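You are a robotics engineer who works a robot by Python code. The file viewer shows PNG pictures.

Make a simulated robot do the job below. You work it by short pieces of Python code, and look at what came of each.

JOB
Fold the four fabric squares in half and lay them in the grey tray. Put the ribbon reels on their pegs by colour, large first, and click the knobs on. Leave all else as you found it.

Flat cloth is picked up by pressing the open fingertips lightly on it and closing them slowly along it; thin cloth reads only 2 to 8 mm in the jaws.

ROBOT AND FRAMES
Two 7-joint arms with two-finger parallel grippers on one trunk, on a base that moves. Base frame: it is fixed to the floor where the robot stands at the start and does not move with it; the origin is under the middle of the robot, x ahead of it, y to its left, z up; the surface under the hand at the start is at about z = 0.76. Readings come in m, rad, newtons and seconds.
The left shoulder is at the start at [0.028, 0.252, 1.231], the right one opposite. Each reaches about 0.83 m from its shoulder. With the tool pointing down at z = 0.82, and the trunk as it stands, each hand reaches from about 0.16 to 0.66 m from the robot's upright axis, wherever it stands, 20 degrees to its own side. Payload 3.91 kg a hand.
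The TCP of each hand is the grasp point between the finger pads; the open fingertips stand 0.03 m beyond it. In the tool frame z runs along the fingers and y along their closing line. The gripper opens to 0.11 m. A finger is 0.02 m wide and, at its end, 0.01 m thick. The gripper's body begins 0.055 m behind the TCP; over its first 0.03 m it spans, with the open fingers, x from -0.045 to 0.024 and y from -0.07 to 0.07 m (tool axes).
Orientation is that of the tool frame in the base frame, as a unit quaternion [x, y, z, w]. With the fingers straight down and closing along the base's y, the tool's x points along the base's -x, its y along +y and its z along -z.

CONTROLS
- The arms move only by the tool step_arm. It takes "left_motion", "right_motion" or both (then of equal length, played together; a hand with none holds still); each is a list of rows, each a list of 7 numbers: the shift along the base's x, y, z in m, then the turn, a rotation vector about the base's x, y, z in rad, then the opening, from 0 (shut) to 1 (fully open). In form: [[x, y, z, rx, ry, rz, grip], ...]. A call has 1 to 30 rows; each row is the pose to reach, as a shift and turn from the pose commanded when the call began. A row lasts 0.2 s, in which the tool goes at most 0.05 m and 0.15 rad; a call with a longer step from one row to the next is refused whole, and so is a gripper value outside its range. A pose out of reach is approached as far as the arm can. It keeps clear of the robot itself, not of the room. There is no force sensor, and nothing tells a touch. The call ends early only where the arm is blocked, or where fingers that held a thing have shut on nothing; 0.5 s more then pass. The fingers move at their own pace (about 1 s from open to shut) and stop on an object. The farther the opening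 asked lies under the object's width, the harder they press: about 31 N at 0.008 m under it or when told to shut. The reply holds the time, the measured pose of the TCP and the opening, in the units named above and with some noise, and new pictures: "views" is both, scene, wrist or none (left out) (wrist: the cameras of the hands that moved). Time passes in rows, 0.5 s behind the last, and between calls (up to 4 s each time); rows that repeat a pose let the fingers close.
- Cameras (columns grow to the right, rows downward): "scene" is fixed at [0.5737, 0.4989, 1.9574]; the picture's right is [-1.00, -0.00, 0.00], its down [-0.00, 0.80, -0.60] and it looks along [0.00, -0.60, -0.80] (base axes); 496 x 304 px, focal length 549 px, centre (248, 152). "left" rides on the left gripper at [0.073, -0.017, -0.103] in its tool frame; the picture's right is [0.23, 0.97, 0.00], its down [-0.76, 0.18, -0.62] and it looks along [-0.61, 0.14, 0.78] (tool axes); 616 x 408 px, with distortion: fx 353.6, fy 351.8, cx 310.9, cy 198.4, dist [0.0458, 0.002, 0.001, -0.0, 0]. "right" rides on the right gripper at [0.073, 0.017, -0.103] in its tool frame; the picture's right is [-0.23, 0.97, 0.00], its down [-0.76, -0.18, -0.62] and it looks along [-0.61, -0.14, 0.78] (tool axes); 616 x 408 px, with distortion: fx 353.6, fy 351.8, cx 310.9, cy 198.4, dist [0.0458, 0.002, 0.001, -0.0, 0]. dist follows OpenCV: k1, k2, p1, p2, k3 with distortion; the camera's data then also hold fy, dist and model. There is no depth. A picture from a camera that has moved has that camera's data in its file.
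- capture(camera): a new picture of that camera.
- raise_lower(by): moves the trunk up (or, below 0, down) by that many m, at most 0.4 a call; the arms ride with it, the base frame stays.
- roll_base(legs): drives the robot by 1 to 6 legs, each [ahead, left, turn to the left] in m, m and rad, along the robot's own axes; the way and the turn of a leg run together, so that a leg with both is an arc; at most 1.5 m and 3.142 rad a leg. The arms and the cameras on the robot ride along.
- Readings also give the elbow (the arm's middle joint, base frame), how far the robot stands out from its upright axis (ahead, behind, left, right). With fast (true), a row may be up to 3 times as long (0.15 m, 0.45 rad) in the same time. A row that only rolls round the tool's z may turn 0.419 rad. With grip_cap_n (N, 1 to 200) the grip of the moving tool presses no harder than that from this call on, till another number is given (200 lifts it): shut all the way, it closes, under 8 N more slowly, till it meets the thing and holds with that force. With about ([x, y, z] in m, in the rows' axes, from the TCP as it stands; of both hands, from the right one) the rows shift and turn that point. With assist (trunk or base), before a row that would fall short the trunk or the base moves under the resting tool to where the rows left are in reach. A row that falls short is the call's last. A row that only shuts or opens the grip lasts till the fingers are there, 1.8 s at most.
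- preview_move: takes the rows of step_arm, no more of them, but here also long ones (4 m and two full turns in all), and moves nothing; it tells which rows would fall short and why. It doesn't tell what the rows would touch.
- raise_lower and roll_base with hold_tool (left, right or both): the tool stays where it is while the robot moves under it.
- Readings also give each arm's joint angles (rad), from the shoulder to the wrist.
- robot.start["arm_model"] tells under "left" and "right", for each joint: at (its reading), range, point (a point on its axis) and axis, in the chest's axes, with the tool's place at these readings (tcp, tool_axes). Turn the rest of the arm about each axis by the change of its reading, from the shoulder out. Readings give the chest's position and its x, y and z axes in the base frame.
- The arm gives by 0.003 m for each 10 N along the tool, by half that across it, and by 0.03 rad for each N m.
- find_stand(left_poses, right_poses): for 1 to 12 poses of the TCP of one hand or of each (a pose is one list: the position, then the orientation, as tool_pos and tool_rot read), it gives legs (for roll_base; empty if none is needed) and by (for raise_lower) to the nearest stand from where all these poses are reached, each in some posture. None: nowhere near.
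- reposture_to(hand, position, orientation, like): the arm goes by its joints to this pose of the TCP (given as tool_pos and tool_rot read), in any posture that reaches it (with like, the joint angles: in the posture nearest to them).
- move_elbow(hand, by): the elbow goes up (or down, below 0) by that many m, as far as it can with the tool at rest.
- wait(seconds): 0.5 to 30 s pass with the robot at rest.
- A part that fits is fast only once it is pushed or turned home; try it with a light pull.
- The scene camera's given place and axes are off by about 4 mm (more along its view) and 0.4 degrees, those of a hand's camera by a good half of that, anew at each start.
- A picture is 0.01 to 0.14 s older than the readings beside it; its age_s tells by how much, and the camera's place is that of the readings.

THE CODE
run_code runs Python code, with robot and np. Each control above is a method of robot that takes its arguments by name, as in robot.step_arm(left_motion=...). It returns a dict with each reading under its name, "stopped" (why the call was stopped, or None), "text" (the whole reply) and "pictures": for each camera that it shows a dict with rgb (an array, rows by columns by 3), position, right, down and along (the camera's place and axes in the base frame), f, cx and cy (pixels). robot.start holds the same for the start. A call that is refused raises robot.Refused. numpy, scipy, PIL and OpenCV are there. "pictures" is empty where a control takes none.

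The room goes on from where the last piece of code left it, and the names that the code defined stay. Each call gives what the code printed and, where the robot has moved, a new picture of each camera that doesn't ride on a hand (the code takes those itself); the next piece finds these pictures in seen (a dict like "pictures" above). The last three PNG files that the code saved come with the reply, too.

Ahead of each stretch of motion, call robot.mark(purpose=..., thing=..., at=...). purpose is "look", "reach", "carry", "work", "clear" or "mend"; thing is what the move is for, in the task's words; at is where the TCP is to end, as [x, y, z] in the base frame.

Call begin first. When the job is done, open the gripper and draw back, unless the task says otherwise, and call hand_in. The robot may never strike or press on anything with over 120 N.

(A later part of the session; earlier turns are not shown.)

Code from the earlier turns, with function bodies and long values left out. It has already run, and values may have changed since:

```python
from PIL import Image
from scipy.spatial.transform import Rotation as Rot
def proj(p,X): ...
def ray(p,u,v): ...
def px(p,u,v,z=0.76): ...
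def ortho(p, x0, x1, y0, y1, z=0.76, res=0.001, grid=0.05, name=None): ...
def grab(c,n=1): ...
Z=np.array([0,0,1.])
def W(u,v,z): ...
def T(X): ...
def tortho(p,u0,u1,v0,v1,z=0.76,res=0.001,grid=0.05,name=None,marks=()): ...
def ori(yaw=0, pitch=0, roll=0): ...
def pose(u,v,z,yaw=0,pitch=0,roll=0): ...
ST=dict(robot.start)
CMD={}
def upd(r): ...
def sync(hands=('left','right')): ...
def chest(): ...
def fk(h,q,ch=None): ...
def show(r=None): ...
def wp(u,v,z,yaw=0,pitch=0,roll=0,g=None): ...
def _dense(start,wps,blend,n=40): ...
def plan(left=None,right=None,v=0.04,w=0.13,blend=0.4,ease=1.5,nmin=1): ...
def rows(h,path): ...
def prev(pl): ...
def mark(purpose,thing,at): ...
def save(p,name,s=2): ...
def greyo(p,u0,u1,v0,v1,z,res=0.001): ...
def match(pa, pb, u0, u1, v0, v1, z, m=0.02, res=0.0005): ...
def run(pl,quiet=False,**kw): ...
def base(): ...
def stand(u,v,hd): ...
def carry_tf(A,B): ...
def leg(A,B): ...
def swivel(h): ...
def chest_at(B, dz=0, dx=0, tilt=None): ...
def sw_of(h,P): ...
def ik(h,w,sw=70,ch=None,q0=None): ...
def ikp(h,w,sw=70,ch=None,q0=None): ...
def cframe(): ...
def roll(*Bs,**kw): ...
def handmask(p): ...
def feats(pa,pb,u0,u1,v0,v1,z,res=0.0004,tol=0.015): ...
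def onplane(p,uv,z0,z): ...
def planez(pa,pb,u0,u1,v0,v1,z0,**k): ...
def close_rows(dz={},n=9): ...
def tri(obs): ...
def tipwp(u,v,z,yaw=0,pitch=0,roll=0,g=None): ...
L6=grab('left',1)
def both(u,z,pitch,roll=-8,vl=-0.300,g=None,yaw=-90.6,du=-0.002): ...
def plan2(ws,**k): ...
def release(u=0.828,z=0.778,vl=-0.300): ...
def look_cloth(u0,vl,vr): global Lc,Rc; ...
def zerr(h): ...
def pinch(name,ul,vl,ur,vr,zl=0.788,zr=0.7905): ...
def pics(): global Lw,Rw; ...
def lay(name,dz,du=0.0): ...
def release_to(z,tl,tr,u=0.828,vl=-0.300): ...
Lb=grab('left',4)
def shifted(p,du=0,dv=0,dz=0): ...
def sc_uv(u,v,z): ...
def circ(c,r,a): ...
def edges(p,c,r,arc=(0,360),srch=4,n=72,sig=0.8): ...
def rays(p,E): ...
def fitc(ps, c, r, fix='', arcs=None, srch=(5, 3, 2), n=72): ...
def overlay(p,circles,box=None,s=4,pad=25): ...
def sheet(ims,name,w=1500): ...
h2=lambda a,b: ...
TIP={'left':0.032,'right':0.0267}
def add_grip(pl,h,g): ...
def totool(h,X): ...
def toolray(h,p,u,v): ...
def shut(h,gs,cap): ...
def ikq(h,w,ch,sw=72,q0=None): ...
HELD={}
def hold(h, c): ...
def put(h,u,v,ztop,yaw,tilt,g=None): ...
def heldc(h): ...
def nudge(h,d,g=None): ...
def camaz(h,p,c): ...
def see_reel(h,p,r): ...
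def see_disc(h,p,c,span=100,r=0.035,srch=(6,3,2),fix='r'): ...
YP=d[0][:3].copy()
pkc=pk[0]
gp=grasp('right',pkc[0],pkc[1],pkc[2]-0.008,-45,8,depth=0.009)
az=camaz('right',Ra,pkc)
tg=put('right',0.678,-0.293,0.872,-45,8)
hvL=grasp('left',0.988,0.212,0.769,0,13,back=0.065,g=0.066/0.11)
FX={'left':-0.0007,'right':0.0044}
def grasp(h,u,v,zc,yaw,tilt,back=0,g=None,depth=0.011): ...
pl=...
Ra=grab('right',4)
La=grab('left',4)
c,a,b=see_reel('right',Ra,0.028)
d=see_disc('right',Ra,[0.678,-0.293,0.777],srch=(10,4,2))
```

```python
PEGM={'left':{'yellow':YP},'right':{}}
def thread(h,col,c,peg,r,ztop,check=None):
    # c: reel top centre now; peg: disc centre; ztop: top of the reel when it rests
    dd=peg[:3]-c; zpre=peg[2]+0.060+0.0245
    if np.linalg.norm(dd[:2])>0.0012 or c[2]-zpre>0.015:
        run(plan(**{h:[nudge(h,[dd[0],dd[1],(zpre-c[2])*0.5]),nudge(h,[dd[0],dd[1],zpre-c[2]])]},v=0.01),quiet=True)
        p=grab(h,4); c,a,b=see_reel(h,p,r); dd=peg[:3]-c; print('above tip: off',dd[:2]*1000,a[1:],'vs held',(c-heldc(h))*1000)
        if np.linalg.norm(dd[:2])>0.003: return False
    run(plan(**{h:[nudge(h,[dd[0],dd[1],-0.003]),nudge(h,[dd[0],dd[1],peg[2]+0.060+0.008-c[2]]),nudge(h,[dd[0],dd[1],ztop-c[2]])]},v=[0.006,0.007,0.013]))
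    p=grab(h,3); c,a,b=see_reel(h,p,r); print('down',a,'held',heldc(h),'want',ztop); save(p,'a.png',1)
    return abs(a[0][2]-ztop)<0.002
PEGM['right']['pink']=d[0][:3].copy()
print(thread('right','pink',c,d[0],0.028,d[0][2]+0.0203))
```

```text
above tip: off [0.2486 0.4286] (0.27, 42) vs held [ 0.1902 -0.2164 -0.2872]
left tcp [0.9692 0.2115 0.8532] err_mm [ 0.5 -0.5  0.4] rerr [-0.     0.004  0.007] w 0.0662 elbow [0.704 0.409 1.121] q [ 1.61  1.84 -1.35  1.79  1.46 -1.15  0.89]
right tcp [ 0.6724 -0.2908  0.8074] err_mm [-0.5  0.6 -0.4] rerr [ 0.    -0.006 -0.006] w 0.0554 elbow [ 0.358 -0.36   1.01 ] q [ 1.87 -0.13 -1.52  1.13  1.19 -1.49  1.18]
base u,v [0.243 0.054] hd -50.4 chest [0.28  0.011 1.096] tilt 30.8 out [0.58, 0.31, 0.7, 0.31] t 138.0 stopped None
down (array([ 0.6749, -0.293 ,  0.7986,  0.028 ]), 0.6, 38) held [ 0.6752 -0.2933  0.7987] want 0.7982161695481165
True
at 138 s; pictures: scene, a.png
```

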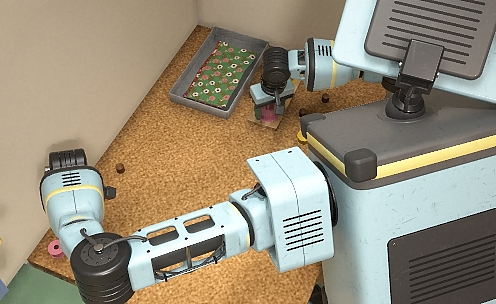

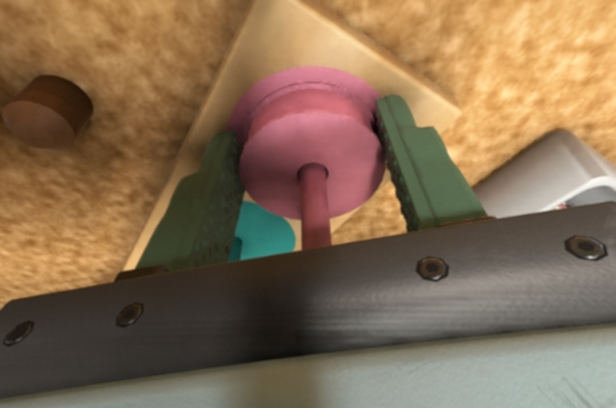

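```python
def let_go(h,g,wps,v):
    keep=list(CMD[h]); CMD[h][2]=g
    pl=plan(**{h:wps},v=v,blend=[0.2]+[0.45]*len(wps)); pl[h]=[[keep[0],keep[1],g]]+pl[h]; CMD[h]=keep; return pl
hv=grasp('right',0.4505,-0.368,0.776,-45,8,back=0.07,g=0.08/0.11)
pl=let_go('right',0.072/0.11,[nudge('right',[-0.004,0.004,0.085]),hv],[0.03,0.042])
print(min(T(ik('right',w,82)[2][3])[1] for w in pl['right']))
if prev(pl):
    mark('reach','large teal reel',grasp('right',0.4505,-0.368,0.776,-45,8)[0]); run(pl)
    Ra=grab('right',4); tl_=fitc([Ra],[0.4505,-0.368,0.784],0.028,'r',srch=(8,4,2)); print(tl_); save(Ra,'a.png',1)
```

```text
-0.48838390994606534
preview 11 rows: every row is in reach
left tcp [0.9693 0.2115 0.8531] err_mm [ 0.6 -0.5  0.3] rerr [-0.     0.004  0.007] w 0.0662 elbow [0.704 0.408 1.12 ] q [ 1.61  1.84 -1.34  1.79  1.47 -1.15  0.89]
right tcp [ 0.4448 -0.3619  0.8611] err_mm [-0.4  0.7 -0.4] rerr [-0.002 -0.004 -0.003] w 0.0785 elbow [ 0.154 -0.489  1.028] q [ 1.9   0.6  -1.45  2.09  1.28 -1.62  1.37]
base u,v [0.243 0.054] hd -50.4 chest [0.28  0.011 1.095] tilt 30.8 out [0.49, 0.31, 0.7, 0.48] t 140.9 stopped None
(array([ 0.4512, -0.3676,  0.7829,  0.028 ]), 0.15, 71)
at 141 s; pictures: scene, a.png
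```

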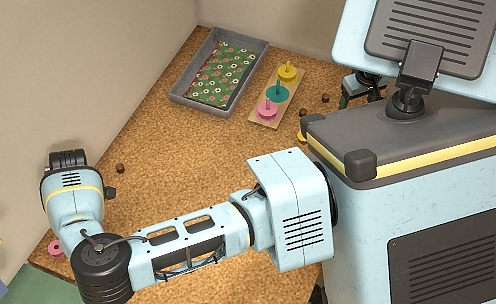

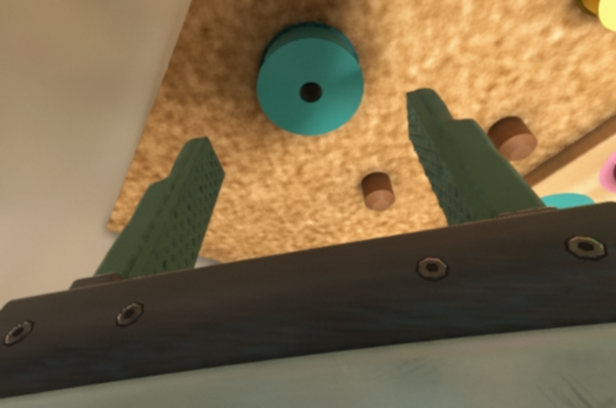

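```python
def take_reel(h,name,c,r,yaw,tilt,other=None):
    gp=grasp(h,c[0],c[1],c[2]-0.008,yaw,tilt,depth=0.009)
    mark('reach',name,gp[0]); run(plan(**{h:[gp]},v=0.02),quiet=True)
    shut(h,[(2*r+0.010)/0.11,0.0],7)
    p=grab(h,4); az=camaz(h,p,c); a=fitc([p],c[:3],r,'r',arcs=[[(az-55,az+55),(az+125,az+235)]]); print(a,totool(h,W(*a[0][:3]))); save(p,'b.png',1)
    hold(h,a[0]); return abs(ST[h+'_gripper_width']-2*r)<0.003
def look_peg(h,r,peg,span=100,rr=0.035):
    p=grab(h,4); c,a,b=see_reel(h,p,r); d=see_disc(h,p,peg,span=span,r=rr,srch=(8,4,2)); print('reel',c,a[1:],'vs held',(c-heldc(h))*1000,'disc',d,'off',(d[0][:3]-c)*1000)
    sheet([overlay(p,[d[0],a[0],b[0]],s=4,pad=8)],'c.png',800); return c,d[0],p
if take_reel('right','large teal reel',tl_[0],0.028,-45,8):
    pl=plan(right=[nudge('right',[0.015,0,0.065]),put('right',0.61,-0.372,0.882,-45,8),put('right',0.6742,-0.3738,0.868,-45,8)],v=0.03,ease=2)
    mark('carry','large teal reel',put('right',0.6742,-0.3738,0.798,-45,8)[0]); run(pl)
    c,d,p=look_peg('right',0.028,[0.6742,-0.3738,0.778])
```

```text
left tcp [0.9692 0.2115 0.8532] err_mm [ 0.5 -0.5  0.4] rerr [-0.     0.004  0.007] w 0.0662 elbow [0.704 0.408 1.12 ] q [ 1.61  1.84 -1.34  1.79  1.47 -1.15  0.89]
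right tcp [ 0.4517 -0.3694  0.7927] err_mm [-0.9 -0.4 -0.3] rerr [-0.001 -0.002 -0.003] w 0.0553 elbow [ 0.153 -0.481  0.993] q [ 1.78  0.59 -1.52  2.    1.13 -1.52  1.32]
base u,v [0.243 0.054] hd -50.4 chest [0.28  0.011 1.095] tilt 30.8 out [0.5, 0.31, 0.7, 0.47] t 144.7 stopped None
(array([ 0.4505, -0.3681,  0.7842,  0.028 ]), 0.22, 35) [0.0029 0.0001 0.0081]
left tcp [0.9692 0.2114 0.8532] err_mm [ 0.5 -0.6  0.4] rerr [-0.     0.004  0.007] w 0.0662 elbow [0.704 0.409 1.121] q [ 1.61  1.84 -1.34  1.79  1.46 -1.15  0.89]
right tcp [ 0.6746 -0.3758  0.8771] err_mm [-0.8 -0.6  0.6] rerr [ 0.    -0.006 -0.003] w 0.0553 elbow [ 0.348 -0.383  1.053] q [ 2.   -0.07 -1.44  1.    1.29 -1.54  0.97]
base u,v [0.243 0.054] hd -50.4 chest [0.28  0.011 1.095] tilt 30.8 out [0.64, 0.31, 0.7, 0.31] t 147.6 stopped None
reel [ 0.6742 -0.3753  0.8675] (0.17, 44) vs held [ 0.7277 -0.8599 -1.1293] disc (array([ 0.6751, -0.3741,  0.7771,  0.035 ]), 0.08, 24) off [  0.8971   1.1907 -90.4118]
at 148 s; pictures: scene, b.png, c.png
```

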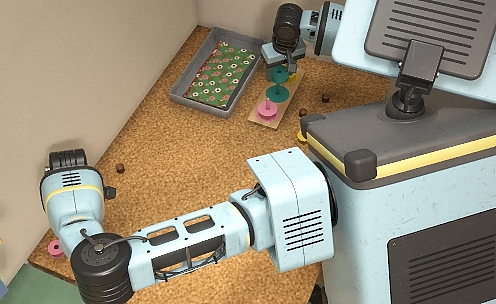

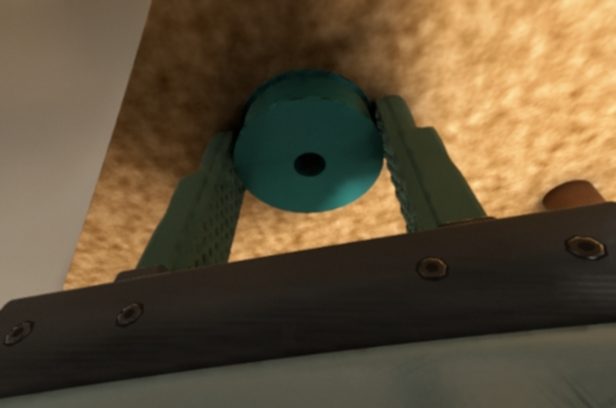

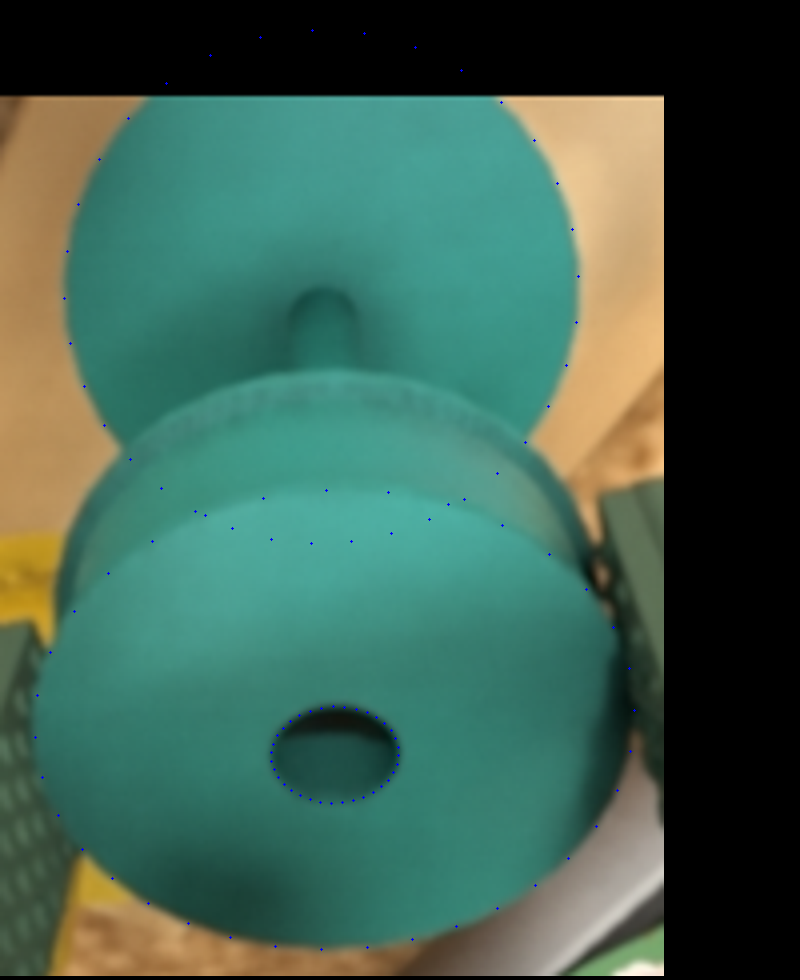

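```python
HELD['right']['p']=totool('right',W(*c))
PEGM['right']['teal']=d[:3].copy()
ok=thread('right','teal',c,d,0.028,d[2]+0.0205); print(ok)
if ok:
    hv=grasp('right',0.55,-0.252,0.776,-45,12,back=0.07,g=0.066/0.11)
    pl=let_go('right',0.072/0.11,[nudge('right',[-0.004,0.004,0.085]),hv],[0.03,0.04])
    if prev(pl):
        mark('reach','small yellow reel',grasp('right',0.55,-0.252,0.776,-45,12)[0]); run(pl)
        Ra=grab('right',4); ys=fitc([Ra],[0.55,-0.252,0.784],0.02,'r',srch=(8,4,2)); print(ys); save(Ra,'b.png',1)
        La=grab('left',4); ts=fitc([La],[0.99,0.212,0.777],0.02,'r',srch=(8,4,2)); ps_=fitc([La],[0.99,0.295,0.777],0.02,'r',srch=(8,4,2)); print(ts,ps_)
```

```text
above tip: off [-0.3837 -0.5222] (0.2, 43) vs held [0.1167 0.0562 0.209 ]
left tcp [0.9692 0.2115 0.8533] err_mm [ 0.5 -0.5  0.5] rerr [-0.     0.004  0.007] w 0.0662 elbow [0.704 0.409 1.121] q [ 1.61  1.84 -1.34  1.79  1.46 -1.15  0.89]
right tcp [ 0.6754 -0.3751  0.8075] err_mm [-0.5 -0.6  1.3] rerr [ 0.    -0.006 -0.006] w 0.0553 elbow [ 0.348 -0.374  1.015] q [ 1.89 -0.08 -1.48  0.95  1.22 -1.44  0.95]
base u,v [0.243 0.054] hd -50.4 chest [0.28  0.011 1.095] tilt 30.8 out [0.64, 0.31, 0.7, 0.31] t 150.4 stopped None
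down (array([ 0.6747, -0.3744,  0.798 ,  0.028 ]), 0.15, 39) held [ 0.675  -0.3746  0.7979] want 0.797576842978016
True
preview 10 rows: every row is in reach
left tcp [0.9692 0.2114 0.8532] err_mm [ 0.5 -0.6  0.4] rerr [-0.     0.004  0.007] w 0.0662 elbow [0.704 0.409 1.121] q [ 1.61  1.84 -1.35  1.79  1.46 -1.15  0.89]
right tcp [ 0.5398 -0.2429  0.8609] err_mm [-0.7 -0.4  0.2] rerr [ 0.001 -0.004 -0.003] w 0.0662 elbow [ 0.29  -0.429  1.024] q [ 1.92  0.16 -1.51  1.91  1.19 -1.67  1.64]
base u,v [0.243 0.054] hd -50.4 chest [0.28  0.011 1.096] tilt 30.8 out [0.46, 0.31, 0.7, 0.33] t 153.1 stopped None
(array([ 0.549 , -0.2516,  0.782 ,  0.02  ]), 0.13, 71)
(array([0.9897, 0.2079, 0.7764, 0.02  ]), 0.12, 69) (array([0.9881, 0.2917, 0.7798, 0.02  ]), 0.16, 72)
at 153 s; pictures: scene, a.png, b.png
```

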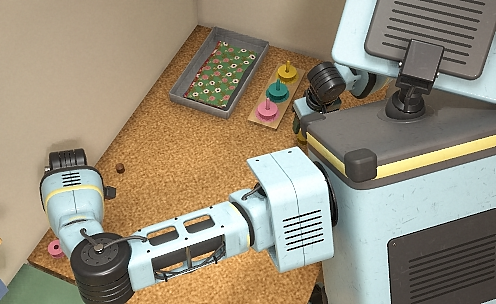

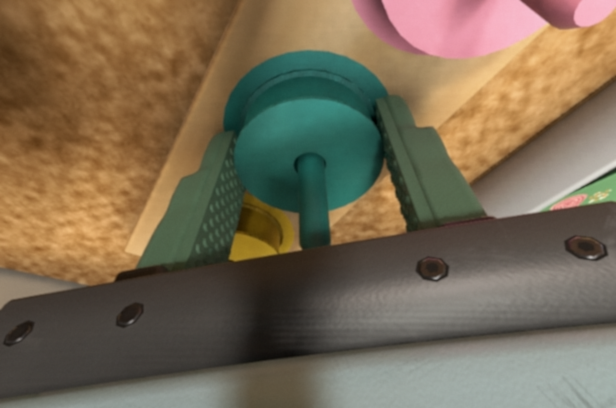

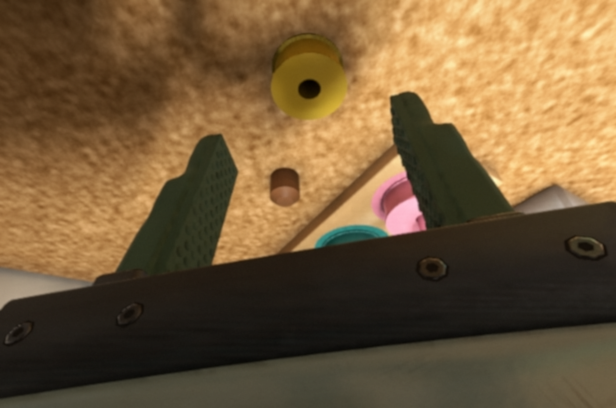

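```python
c0=T(px(Ra,*proj(Ra,W(*ys[0][:3])),0.783))
if take_reel('right','small yellow reel',c0,0.02,-45,12):
    pl=plan(right=[nudge('right',[0.005,-0.015,0.07]),put('right',0.635,-0.42,0.882,-45,12),put('right',0.6738,-0.454,0.868,-45,12)],v=0.03,ease=2)
    if prev(pl):
        mark('carry','small yellow reel',put('right',0.6738,-0.454,0.818,-45,12)[0]); run(pl)
        c,d,p=look_peg('right',0.02,[0.6738,-0.454,0.797],span=125,rr=0.028)
        print(see_disc('right',p,[d[0],d[1],0.777],span=70))
        save(p,'a.png')
```

```text
left tcp [0.9692 0.2115 0.8532] err_mm [ 0.5 -0.5  0.4] rerr [-0.     0.004  0.007] w 0.0662 elbow [0.705 0.408 1.122] q [ 1.61  1.84 -1.35  1.79  1.46 -1.14  0.9 ]
right tcp [ 0.549  -0.252   0.7934] err_mm [-0.1 -0.5  0.2] rerr [ 0.003 -0.002 -0.002] w 0.0394 elbow [ 0.285 -0.424  0.992] q [ 1.82  0.16 -1.61  1.82  1.07 -1.56  1.59]
base u,v [0.243 0.054] hd -50.4 chest [0.28  0.011 1.097] tilt 30.7 out [0.47, 0.31, 0.7, 0.33] t 157.1 stopped None
(array([ 0.5497, -0.2527,  0.7826,  0.02  ]), 0.17, 35) [ 0.0012 -0.      0.0107]
preview 12 rows: every row is in reach
left tcp [0.9691 0.2113 0.8532] err_mm [ 0.5 -0.7  0.4] rerr [-0.     0.004  0.007] w 0.0662 elbow [0.704 0.408 1.121] q [ 1.61  1.84 -1.35  1.79  1.46 -1.15  0.89]
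right tcp [ 0.6725 -0.4531  0.879 ] err_mm [-0.6  0.2  0.2] rerr [-0.001 -0.002 -0.   ] w 0.0394 elbow [ 0.338 -0.395  1.055] q [ 2.   -0.02 -1.42  0.87  1.24 -1.47  0.79]
base u,v [0.243 0.054] hd -50.4 chest [0.28  0.011 1.096] tilt 30.8 out [0.7, 0.31, 0.7, 0.31] t 160.2 stopped None
reel [ 0.6734 -0.4538  0.8683] (0.19, 41) vs held [0.2406 0.0151 0.0424] disc (array([ 0.6746, -0.4524,  0.7983,  0.028 ]), 0.08, 49) off [  1.1581   1.4584 -69.9911]
(array([ 0.6743, -0.4535,  0.7773,  0.035 ]), 0.08, 7)
at 160 s; pictures: scene, b.png, c.png, a.png
```

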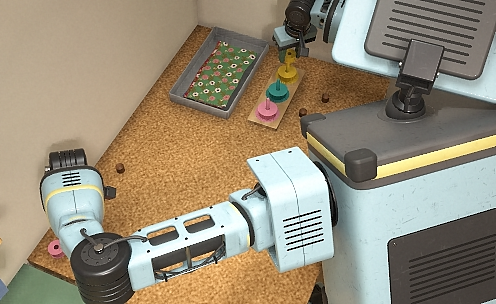

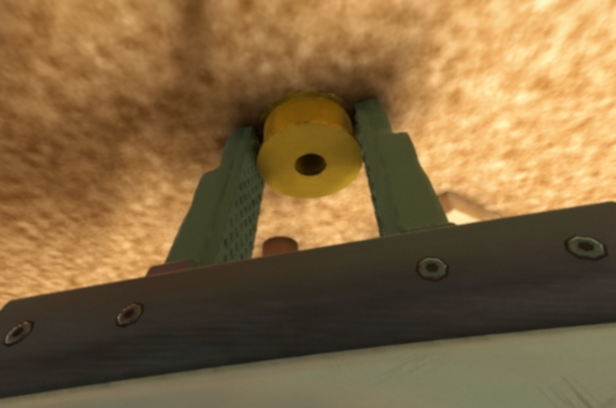

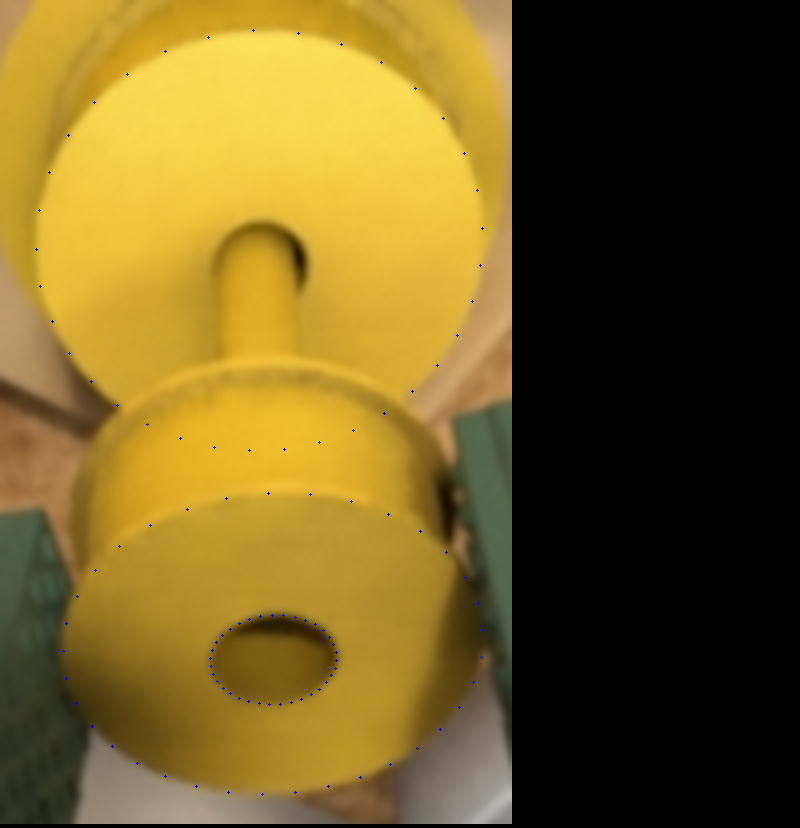

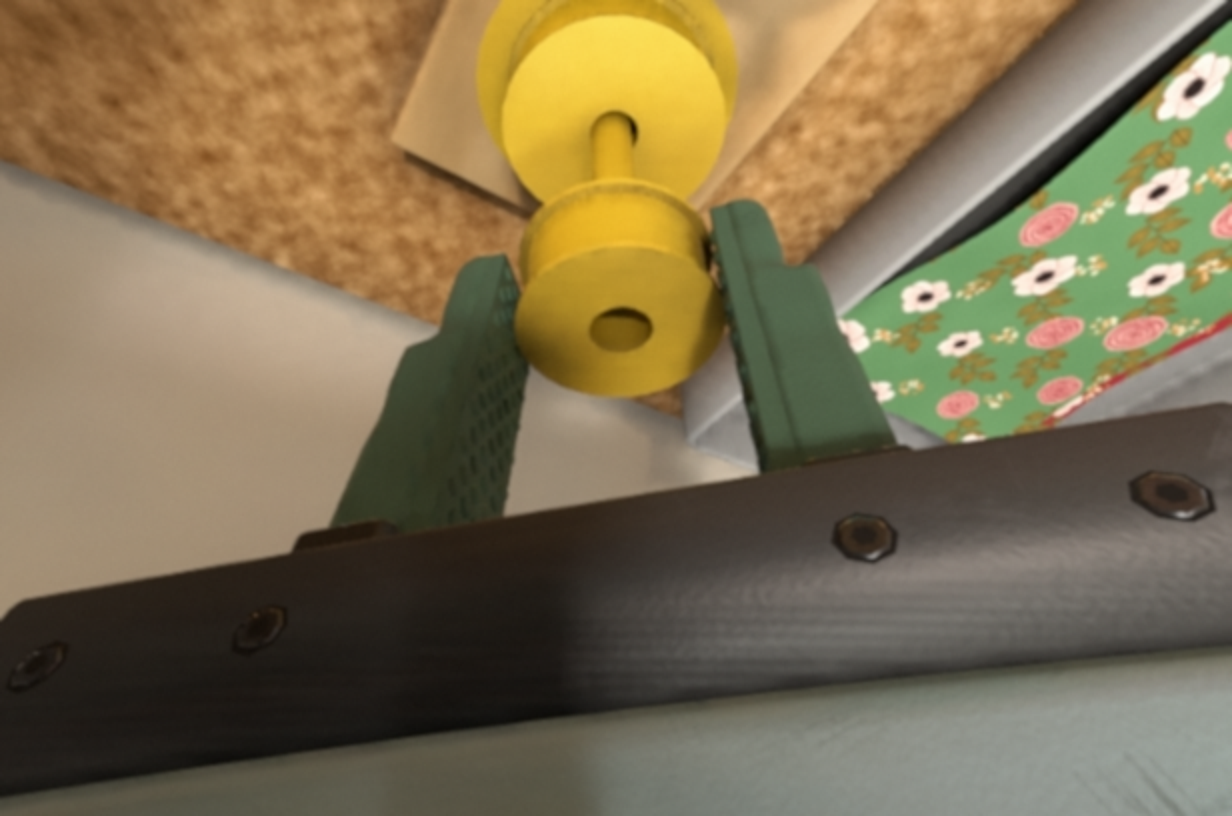

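```python
pg=np.array([0.6742,-0.4531,0.7778]); PEGM['right']['yellow']=pg
ok=thread('right','yellow',c,pg,0.02,pg[2]+0.0408); print(ok)
```

```text
left tcp [0.9692 0.2114 0.8532] err_mm [ 0.5 -0.6  0.4] rerr [-0.     0.004  0.007] w 0.0662 elbow [0.705 0.408 1.122] q [ 1.61  1.84 -1.35  1.79  1.46 -1.14  0.9 ]
right tcp [ 0.6729 -0.4532  0.8294] err_mm [-1.  -0.7  0.3] rerr [ 0.001 -0.002 -0.003] w 0.0394 elbow [ 0.339 -0.388  1.033] q [ 1.94 -0.04 -1.47  0.82  1.23 -1.38  0.78]
base u,v [0.243 0.054] hd -50.4 chest [0.28  0.011 1.097] tilt 30.7 out [0.7, 0.31, 0.7, 0.31] t 161.9 stopped None
down (array([ 0.6739, -0.4539,  0.8187,  0.02  ]), 0.17, 34) held [ 0.6736 -0.454   0.8186] want 0.8186
True
at 162 s; pictures: scene, a.png
```

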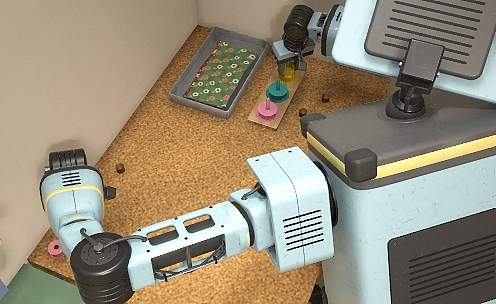

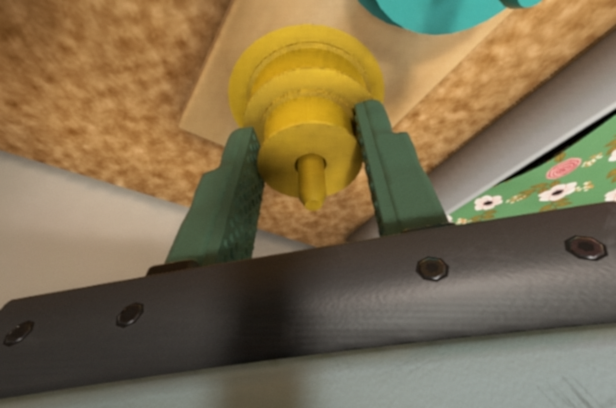

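```python
wait_r=grasp('right',0.49,-0.345,0.776,-45,8,back=0.075,g=0.05/0.11)
pl=let_go('right',0.056/0.11,[nudge('right',[-0.005,0.005,0.06]),wait_r],[0.025,0.04])
print(min(T(ik('right',w,82)[2][3])[1] for w in pl['right']))
if prev(pl):
    mark('clear','small yellow reel',wait_r[0]); run(pl,quiet=True)
    Rk=grab('right',6); save(Rk,'a.png')
    if take_reel('left','small teal reel',ts[0],0.02,0,13):
        tg=put('left',0.681,-0.3762,0.86,-80,13)
        pl=plan(left=[nudge('left',[-0.02,-0.01,0.07]),put('left',0.80,-0.12,0.89,-40,13),put('left',0.69,-0.36,0.885,-78,13),tg],v=[0.03,0.042,0.042,0.02],blend=[0.4,0.5,0.4,0],ease=2)
        prev(pl)
```

```text
-0.4774134997834606
preview 11 rows: every row is in reach
left tcp [0.9839 0.2077 0.7916] err_mm [ 0.1 -0.2  1. ] rerr [-0.001 -0.004  0.011] w 0.0392 elbow [0.727 0.388 1.104] q [ 1.53  1.75 -1.43  1.68  1.42 -0.98  0.92]
right tcp [ 0.483  -0.3395  0.8668] err_mm [-1.1 -0.3  0.4] rerr [-0.003 -0.003 -0.006] w 0.0495 elbow [ 0.2   -0.478  1.03 ] q [ 1.92  0.46 -1.46  1.99  1.29 -1.64  1.41]
base u,v [0.243 0.054] hd -50.4 chest [0.28  0.011 1.095] tilt 30.8 out [0.49, 0.31, 0.71, 0.44] t 168.6 stopped None
(array([0.9901, 0.208 , 0.7774, 0.02  ]), 0.21, 35) [-0.0028  0.0003  0.0152]
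preview 22 rows: every row is in reach
at 169 s; pictures: scene, a.png, b.png
```

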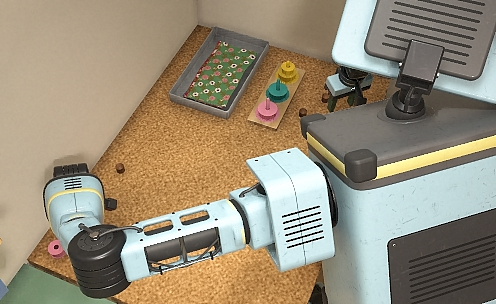

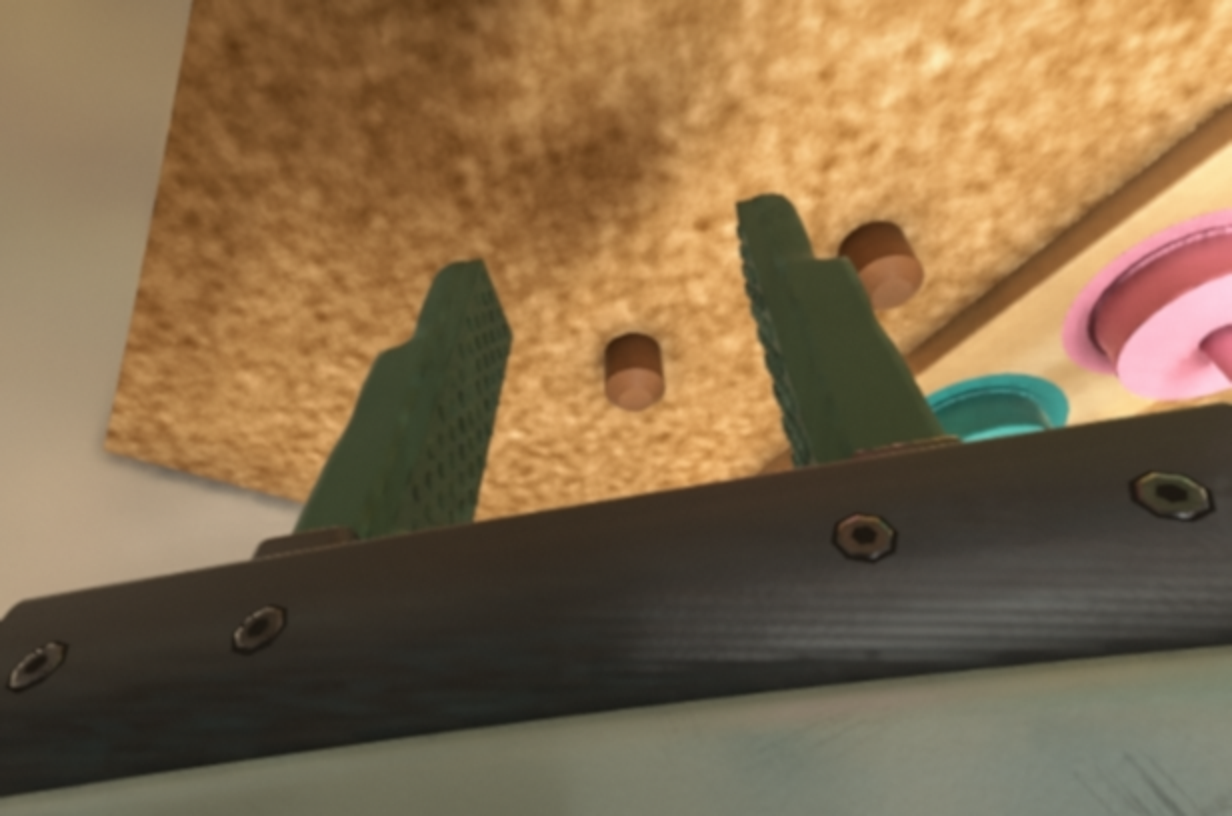

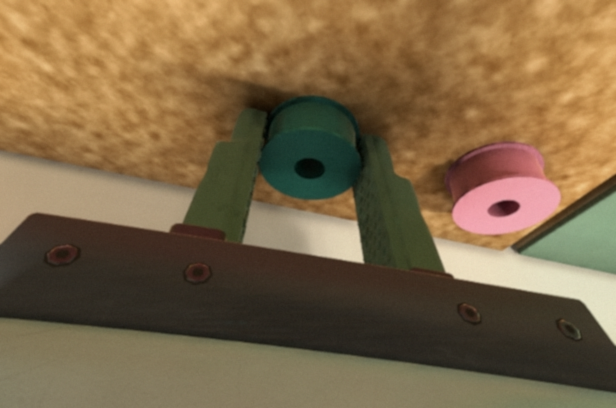

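```python
Lfar=grab('left',3)
mark('carry','small teal reel',put('left',0.681,-0.3762,0.81,-80,13)[0]); run(pl)
c,d,p=look_peg('left',0.02,[0.681,-0.3762,0.789],span=125,rr=0.028)
print(see_disc('left',p,[d[0],d[1],0.769],span=100,srch=(4,2)))
save(p,'a.png')
```

```text
left tcp [ 0.68   -0.371   0.8744] err_mm [ 0.3 -0.8  0.2] rerr [-0.002 -0.002  0.006] w 0.0391 elbow [ 0.751 -0.033  1.022] q [ 1.88  0.34 -1.32  1.43  1.22 -1.52  0.53]
right tcp [ 0.4834 -0.3395  0.8667] err_mm [-0.8 -0.4  0.3] rerr [-0.003 -0.003 -0.006] w 0.0495 elbow [ 0.199 -0.477  1.031] q [ 1.92  0.46 -1.46  1.99  1.28 -1.64  1.41]
base u,v [0.243 0.054] hd -50.4 chest [0.28  0.011 1.096] tilt 30.7 out [0.64, 0.31, 0.4, 0.44] t 173.6 stopped None
reel [ 0.6812 -0.3774  0.8596] (0.19, 39) vs held [-0.2123 -0.427  -0.6244] disc (array([ 0.68  , -0.3752,  0.7891,  0.028 ]), 0.14, 48) off [ -1.136    2.1917 -70.4809]
(array([ 0.6808, -0.3757,  0.7682,  0.035 ]), 0.07, 20)
at 174 s; pictures: scene, c.png, a.png
```

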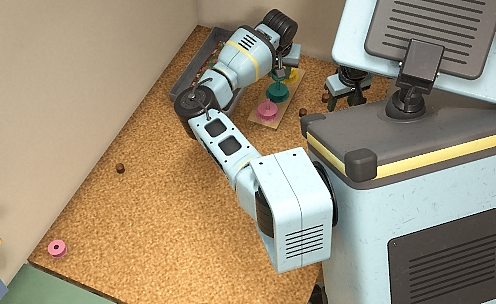

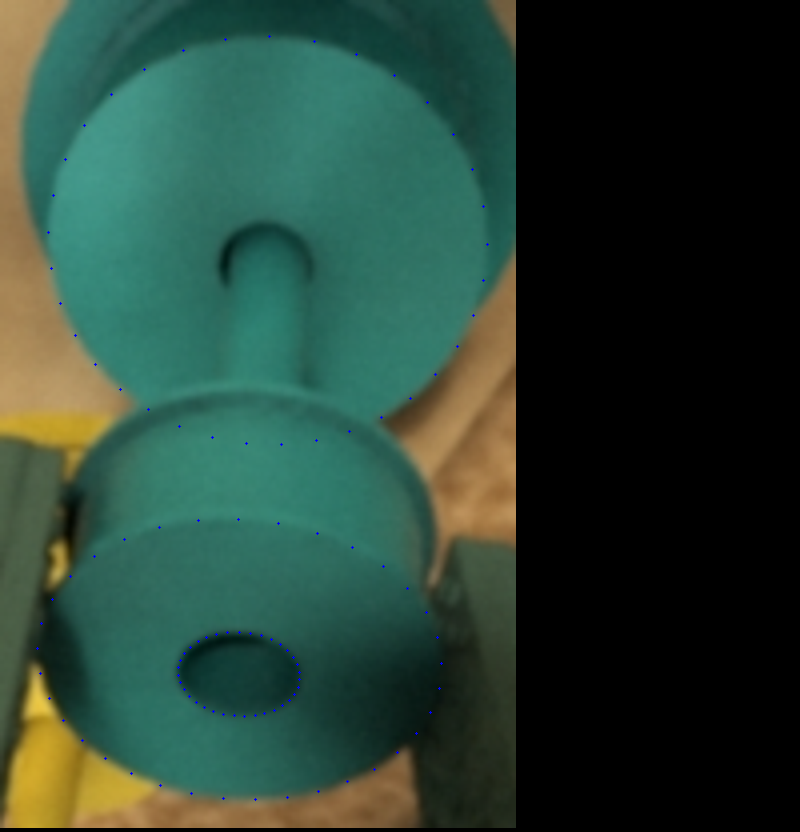

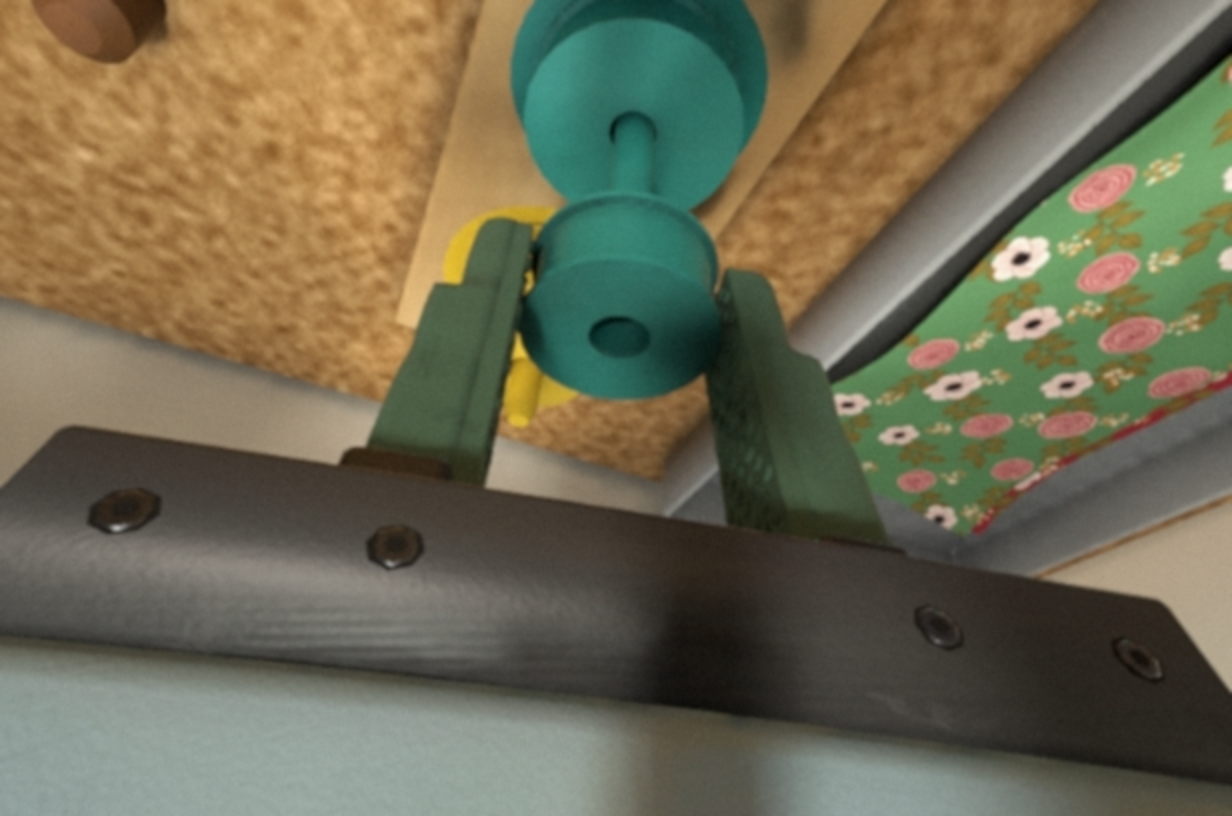

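```python
pg=np.array([0.6806,-0.3756,0.7688]); PEGM['left']['teal']=pg
ok=thread('left','teal',c,pg,0.02,pg[2]+0.0408); print(ok)
pk2=fitc([Lfar],[0.99,0.293,0.777],0.02,'z',srch=(6,3,2)); print(pk2)
if ok:
    hv=grasp('left',pk2[0][0],pk2[0][1],0.769,0,13,back=0.06,g=0.064/0.11)
    pl=let_go('left',0.056/0.11,[nudge('left',[0,0.008,0.065]),wp(0.82,-0.08,0.895,-40,8,g=0.55),hv],[0.025,0.044,0.044])
    if prev(pl):
        mark('reach','small pink reel',grasp('left',pk2[0][0],pk2[0][1],0.769,0,13)[0]); run(pl)
        La=grab('left',4); ps_=fitc([La],pk2[0][:3],0.02,'r',srch=(8,4,2)); print(ps_); save(La,'b.png',1)
```

```text
above tip: off [ 0.55   -0.3738] (0.13, 38) vs held [-0.1887  0.067  -0.366 ]
left tcp [ 0.6795 -0.369   0.8242] err_mm [-0.1 -0.2 -0.2] rerr [-0.001 -0.001  0.005] w 0.0391 elbow [ 0.747 -0.027  0.996] q [ 1.8   0.34 -1.34  1.41  1.15 -1.44  0.52]
right tcp [ 0.4834 -0.3395  0.8667] err_mm [-0.8 -0.4  0.3] rerr [-0.003 -0.003 -0.006] w 0.0495 elbow [ 0.199 -0.477  1.031] q [ 1.92  0.46 -1.46  1.99  1.28 -1.64  1.41]
base u,v [0.243 0.054] hd -50.4 chest [0.28  0.011 1.096] tilt 30.7 out [0.64, 0.31, 0.4, 0.44] t 176.1 stopped None
down (array([ 0.6804, -0.3751,  0.81  ,  0.02  ]), 0.2, 27) held [ 0.6809 -0.375   0.81  ] want 0.8096000000000001
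True
(array([0.9913, 0.2941, 0.777 , 0.0205]), 0.2, 65)
preview 22 rows: every row is in reach
left tcp [0.9723 0.2935 0.8483] err_mm [-0.1 -0.6  0.5] rerr [-0.008 -0.001  0.013] w 0.0621 elbow [0.671 0.432 1.132] q [ 1.66  1.97 -1.48  1.7   1.57 -1.04  0.66]
right tcp [ 0.4833 -0.3397  0.8667] err_mm [-0.8 -0.5  0.3] rerr [-0.003 -0.003 -0.006] w 0.0495 elbow [ 0.199 -0.477  1.031] q [ 1.92  0.46 -1.46  1.99  1.28 -1.64  1.41]
base u,v [0.243 0.054] hd -50.4 chest [0.28  0.011 1.096] tilt 30.8 out [0.49, 0.31, 0.76, 0.44] t 181.2 stopped None
(array([0.988 , 0.2921, 0.7778, 0.02  ]), 0.18, 72)
at 181 s; pictures: scene, a.png, b.png
```

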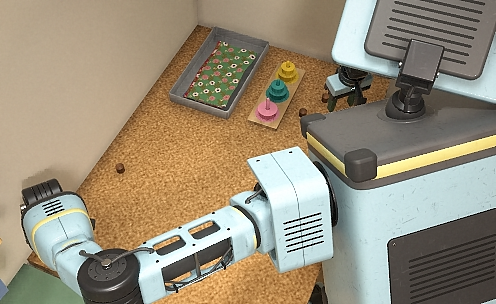

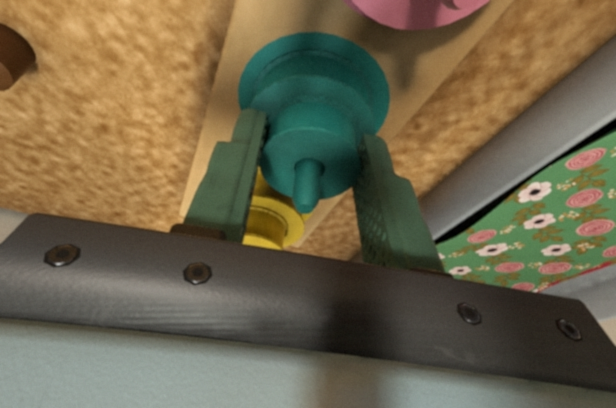

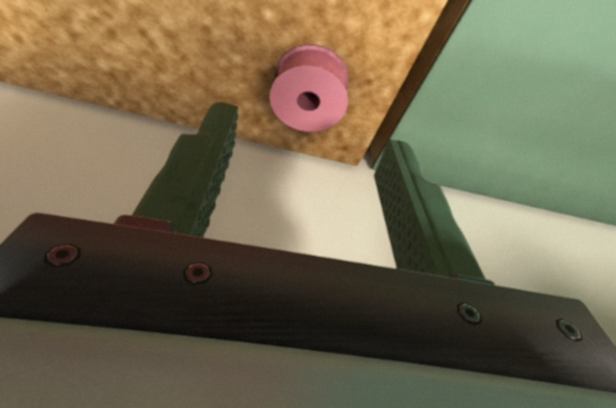

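```python
c0=T(px(La,*proj(La,W(*ps_[0][:3])),0.7772))
if take_reel('left','small pink reel',c0,0.02,0,13):
    tg=put('left',0.6818,-0.2955,0.859,-80,13)
    pl=plan(left=[nudge('left',[-0.02,-0.01,0.07]),put('left',0.82,-0.05,0.885,-40,13),put('left',0.692,-0.28,0.882,-78,13),tg],v=[0.03,0.042,0.042,0.018],blend=[0.4,0.5,0.4,0],ease=2)
    if prev(pl):
        mark('carry','small pink reel',put('left',0.6818,-0.2955,0.81,-80,13)[0]); run(pl)
        c,d,p=look_peg('left',0.02,[0.6818,-0.2955,0.789],span=125,rr=0.028)
        d2=see_disc('left',p,[d[0],d[1],0.769],span=100,srch=(4,2)); print(d2)
```

```text
left tcp [0.983  0.2918 0.7917] err_mm [ 0.4 -0.4  0.2] rerr [-0.008 -0.001  0.013] w 0.0391 elbow [0.696 0.416 1.119] q [ 1.61  1.87 -1.59  1.61  1.56 -0.89  0.67]
right tcp [ 0.4834 -0.3395  0.8667] err_mm [-0.8 -0.4  0.3] rerr [-0.003 -0.003 -0.006] w 0.0495 elbow [ 0.199 -0.477  1.031] q [ 1.92  0.46 -1.46  1.99  1.28 -1.64  1.41]
base u,v [0.243 0.054] hd -50.4 chest [0.28  0.011 1.096] tilt 30.8 out [0.49, 0.31, 0.76, 0.44] t 184.6 stopped None
(array([0.9888, 0.2921, 0.7776, 0.02  ]), 0.23, 38) [-0.0025  0.0003  0.015 ]
preview 22 rows: every row is in reach
left tcp [ 0.6805 -0.2904  0.8731] err_mm [ 0.1 -0.5 -0. ] rerr [-0.001  0.009  0.01 ] w 0.0389 elbow [0.787 0.035 1.015] q [ 1.84  0.56 -1.31  1.78  1.24 -1.55  0.65]
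right tcp [ 0.4835 -0.3395  0.8667] err_mm [-0.7 -0.3  0.3] rerr [-0.003 -0.003 -0.006] w 0.0495 elbow [ 0.2   -0.478  1.03 ] q [ 1.92  0.46 -1.46  1.99  1.29 -1.64  1.41]
base u,v [0.243 0.054] hd -50.4 chest [0.28  0.01  1.095] tilt 30.8 out [0.58, 0.31, 0.47, 0.44] t 189.4 stopped None
reel [ 0.6817 -0.2961  0.859 ] (0.3, 38) vs held [-0.0992 -0.0692  0.0403] disc (array([ 0.6806, -0.2937,  0.7898,  0.028 ]), 0.09, 50) off [ -1.0863   2.4598 -69.2641]
(array([ 0.6811, -0.2946,  0.7697,  0.035 ]), 0.11, 21)
at 189 s; pictures: scene, b.png, c.png
```

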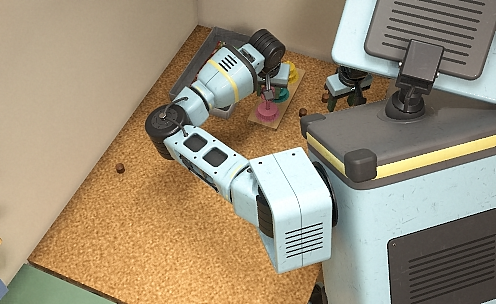

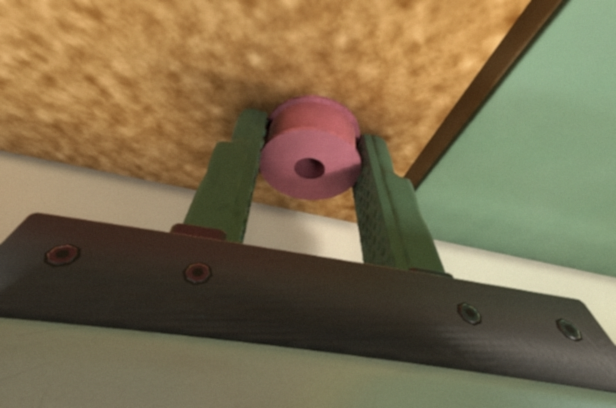

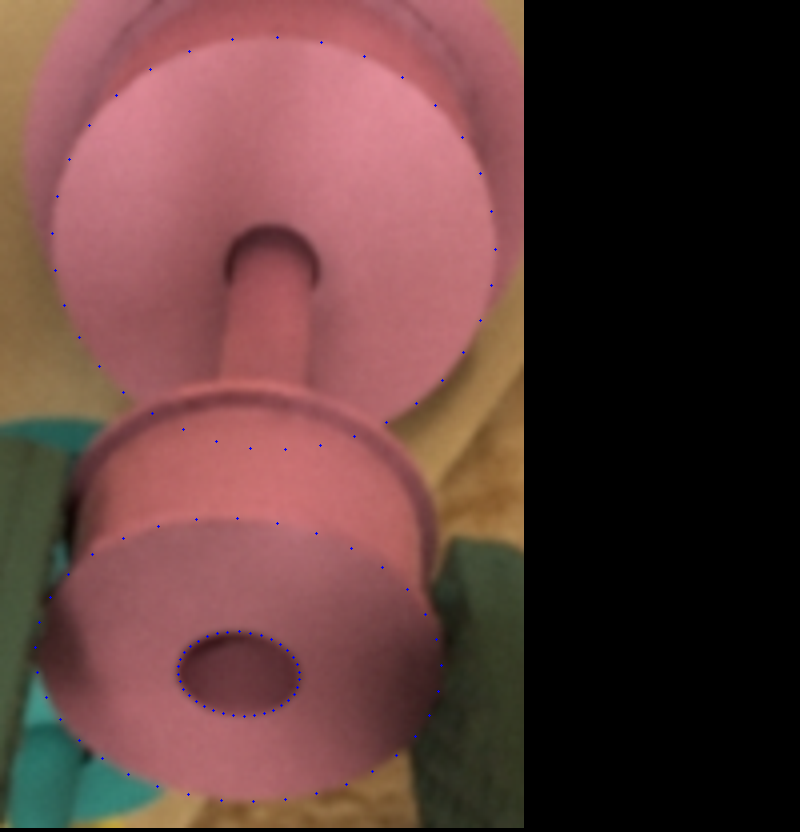

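```python
pg=np.array([0.681,-0.2945,0.7694]); PEGM['left']['pink']=pg
ok=thread('left','pink',c,pg,0.02,pg[2]+0.0406); print(ok)
kf=T(px(Lb,*h2(1010,74),0.776)); print(kf, T(px(L6,*h2(966,156),0.776)))
if ok:
    hv=grasp('left',0.97,0.031,0.769,0,6,back=0.05,g=0.046/0.11)
    pl=let_go('left',0.056/0.11,[nudge('left',[0,0.008,0.062]),wp(0.85,-0.1,0.885,-35,6,g=0.45),hv],[0.025,0.042,0.04])
    if prev(pl):
        mark('reach','knob',grasp('left',0.97,0.031,0.769,0,6)[0]); run(pl)
        La=grab('left',8); Image.fromarray(La['rgb']).crop((190,0,430,200)).resize((1200,1000),Image.BICUBIC).save('b.png')
```

```text
above tip: off [ 0.0868 -0.0641] (0.24, 38) vs held [-0.5016  0.4048  0.0451]
left tcp [ 0.6807 -0.2891  0.8242] err_mm [ 0.8 -0.8  0.2] rerr [-0.003  0.008  0.009] w 0.0389 elbow [0.784 0.042 0.99 ] q [ 1.76  0.57 -1.34  1.76  1.16 -1.47  0.64]
right tcp [ 0.4834 -0.3395  0.8667] err_mm [-0.8 -0.4  0.3] rerr [-0.003 -0.003 -0.006] w 0.0495 elbow [ 0.2   -0.478  1.03 ] q [ 1.92  0.46 -1.46  1.99  1.29 -1.64  1.41]
base u,v [0.243 0.054] hd -50.4 chest [0.28  0.01  1.095] tilt 30.8 out [0.58, 0.31, 0.47, 0.44] t 192.2 stopped None
down (array([ 0.6812, -0.2951,  0.8098,  0.02  ]), 0.21, 37) held [ 0.6819 -0.2947  0.8101] want 0.8099999999999999
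True
[0.9679 0.0438 0.776 ] [0.9676 0.032  0.776 ]
preview 16 rows: every row is in reach
left tcp [0.9624 0.031  0.8396] err_mm [ 0.5 -0.   0.1] rerr [-0.004 -0.002  0.011] w 0.0470 elbow [0.787 0.297 1.054] q [ 1.64  1.37 -1.19  1.65  1.38 -1.45  1.16]
right tcp [ 0.4834 -0.3394  0.8667] err_mm [-0.8 -0.3  0.3] rerr [-0.003 -0.003 -0.008] w 0.0495 elbow [ 0.199 -0.477  1.031] q [ 1.92  0.46 -1.46  1.99  1.28 -1.64  1.42]
base u,v [0.243 0.054] hd -50.4 chest [0.28  0.01  1.096] tilt 30.8 out [0.54, 0.31, 0.63, 0.44] t 196.1 stopped None
at 196 s; pictures: scene, a.png, b.png
```

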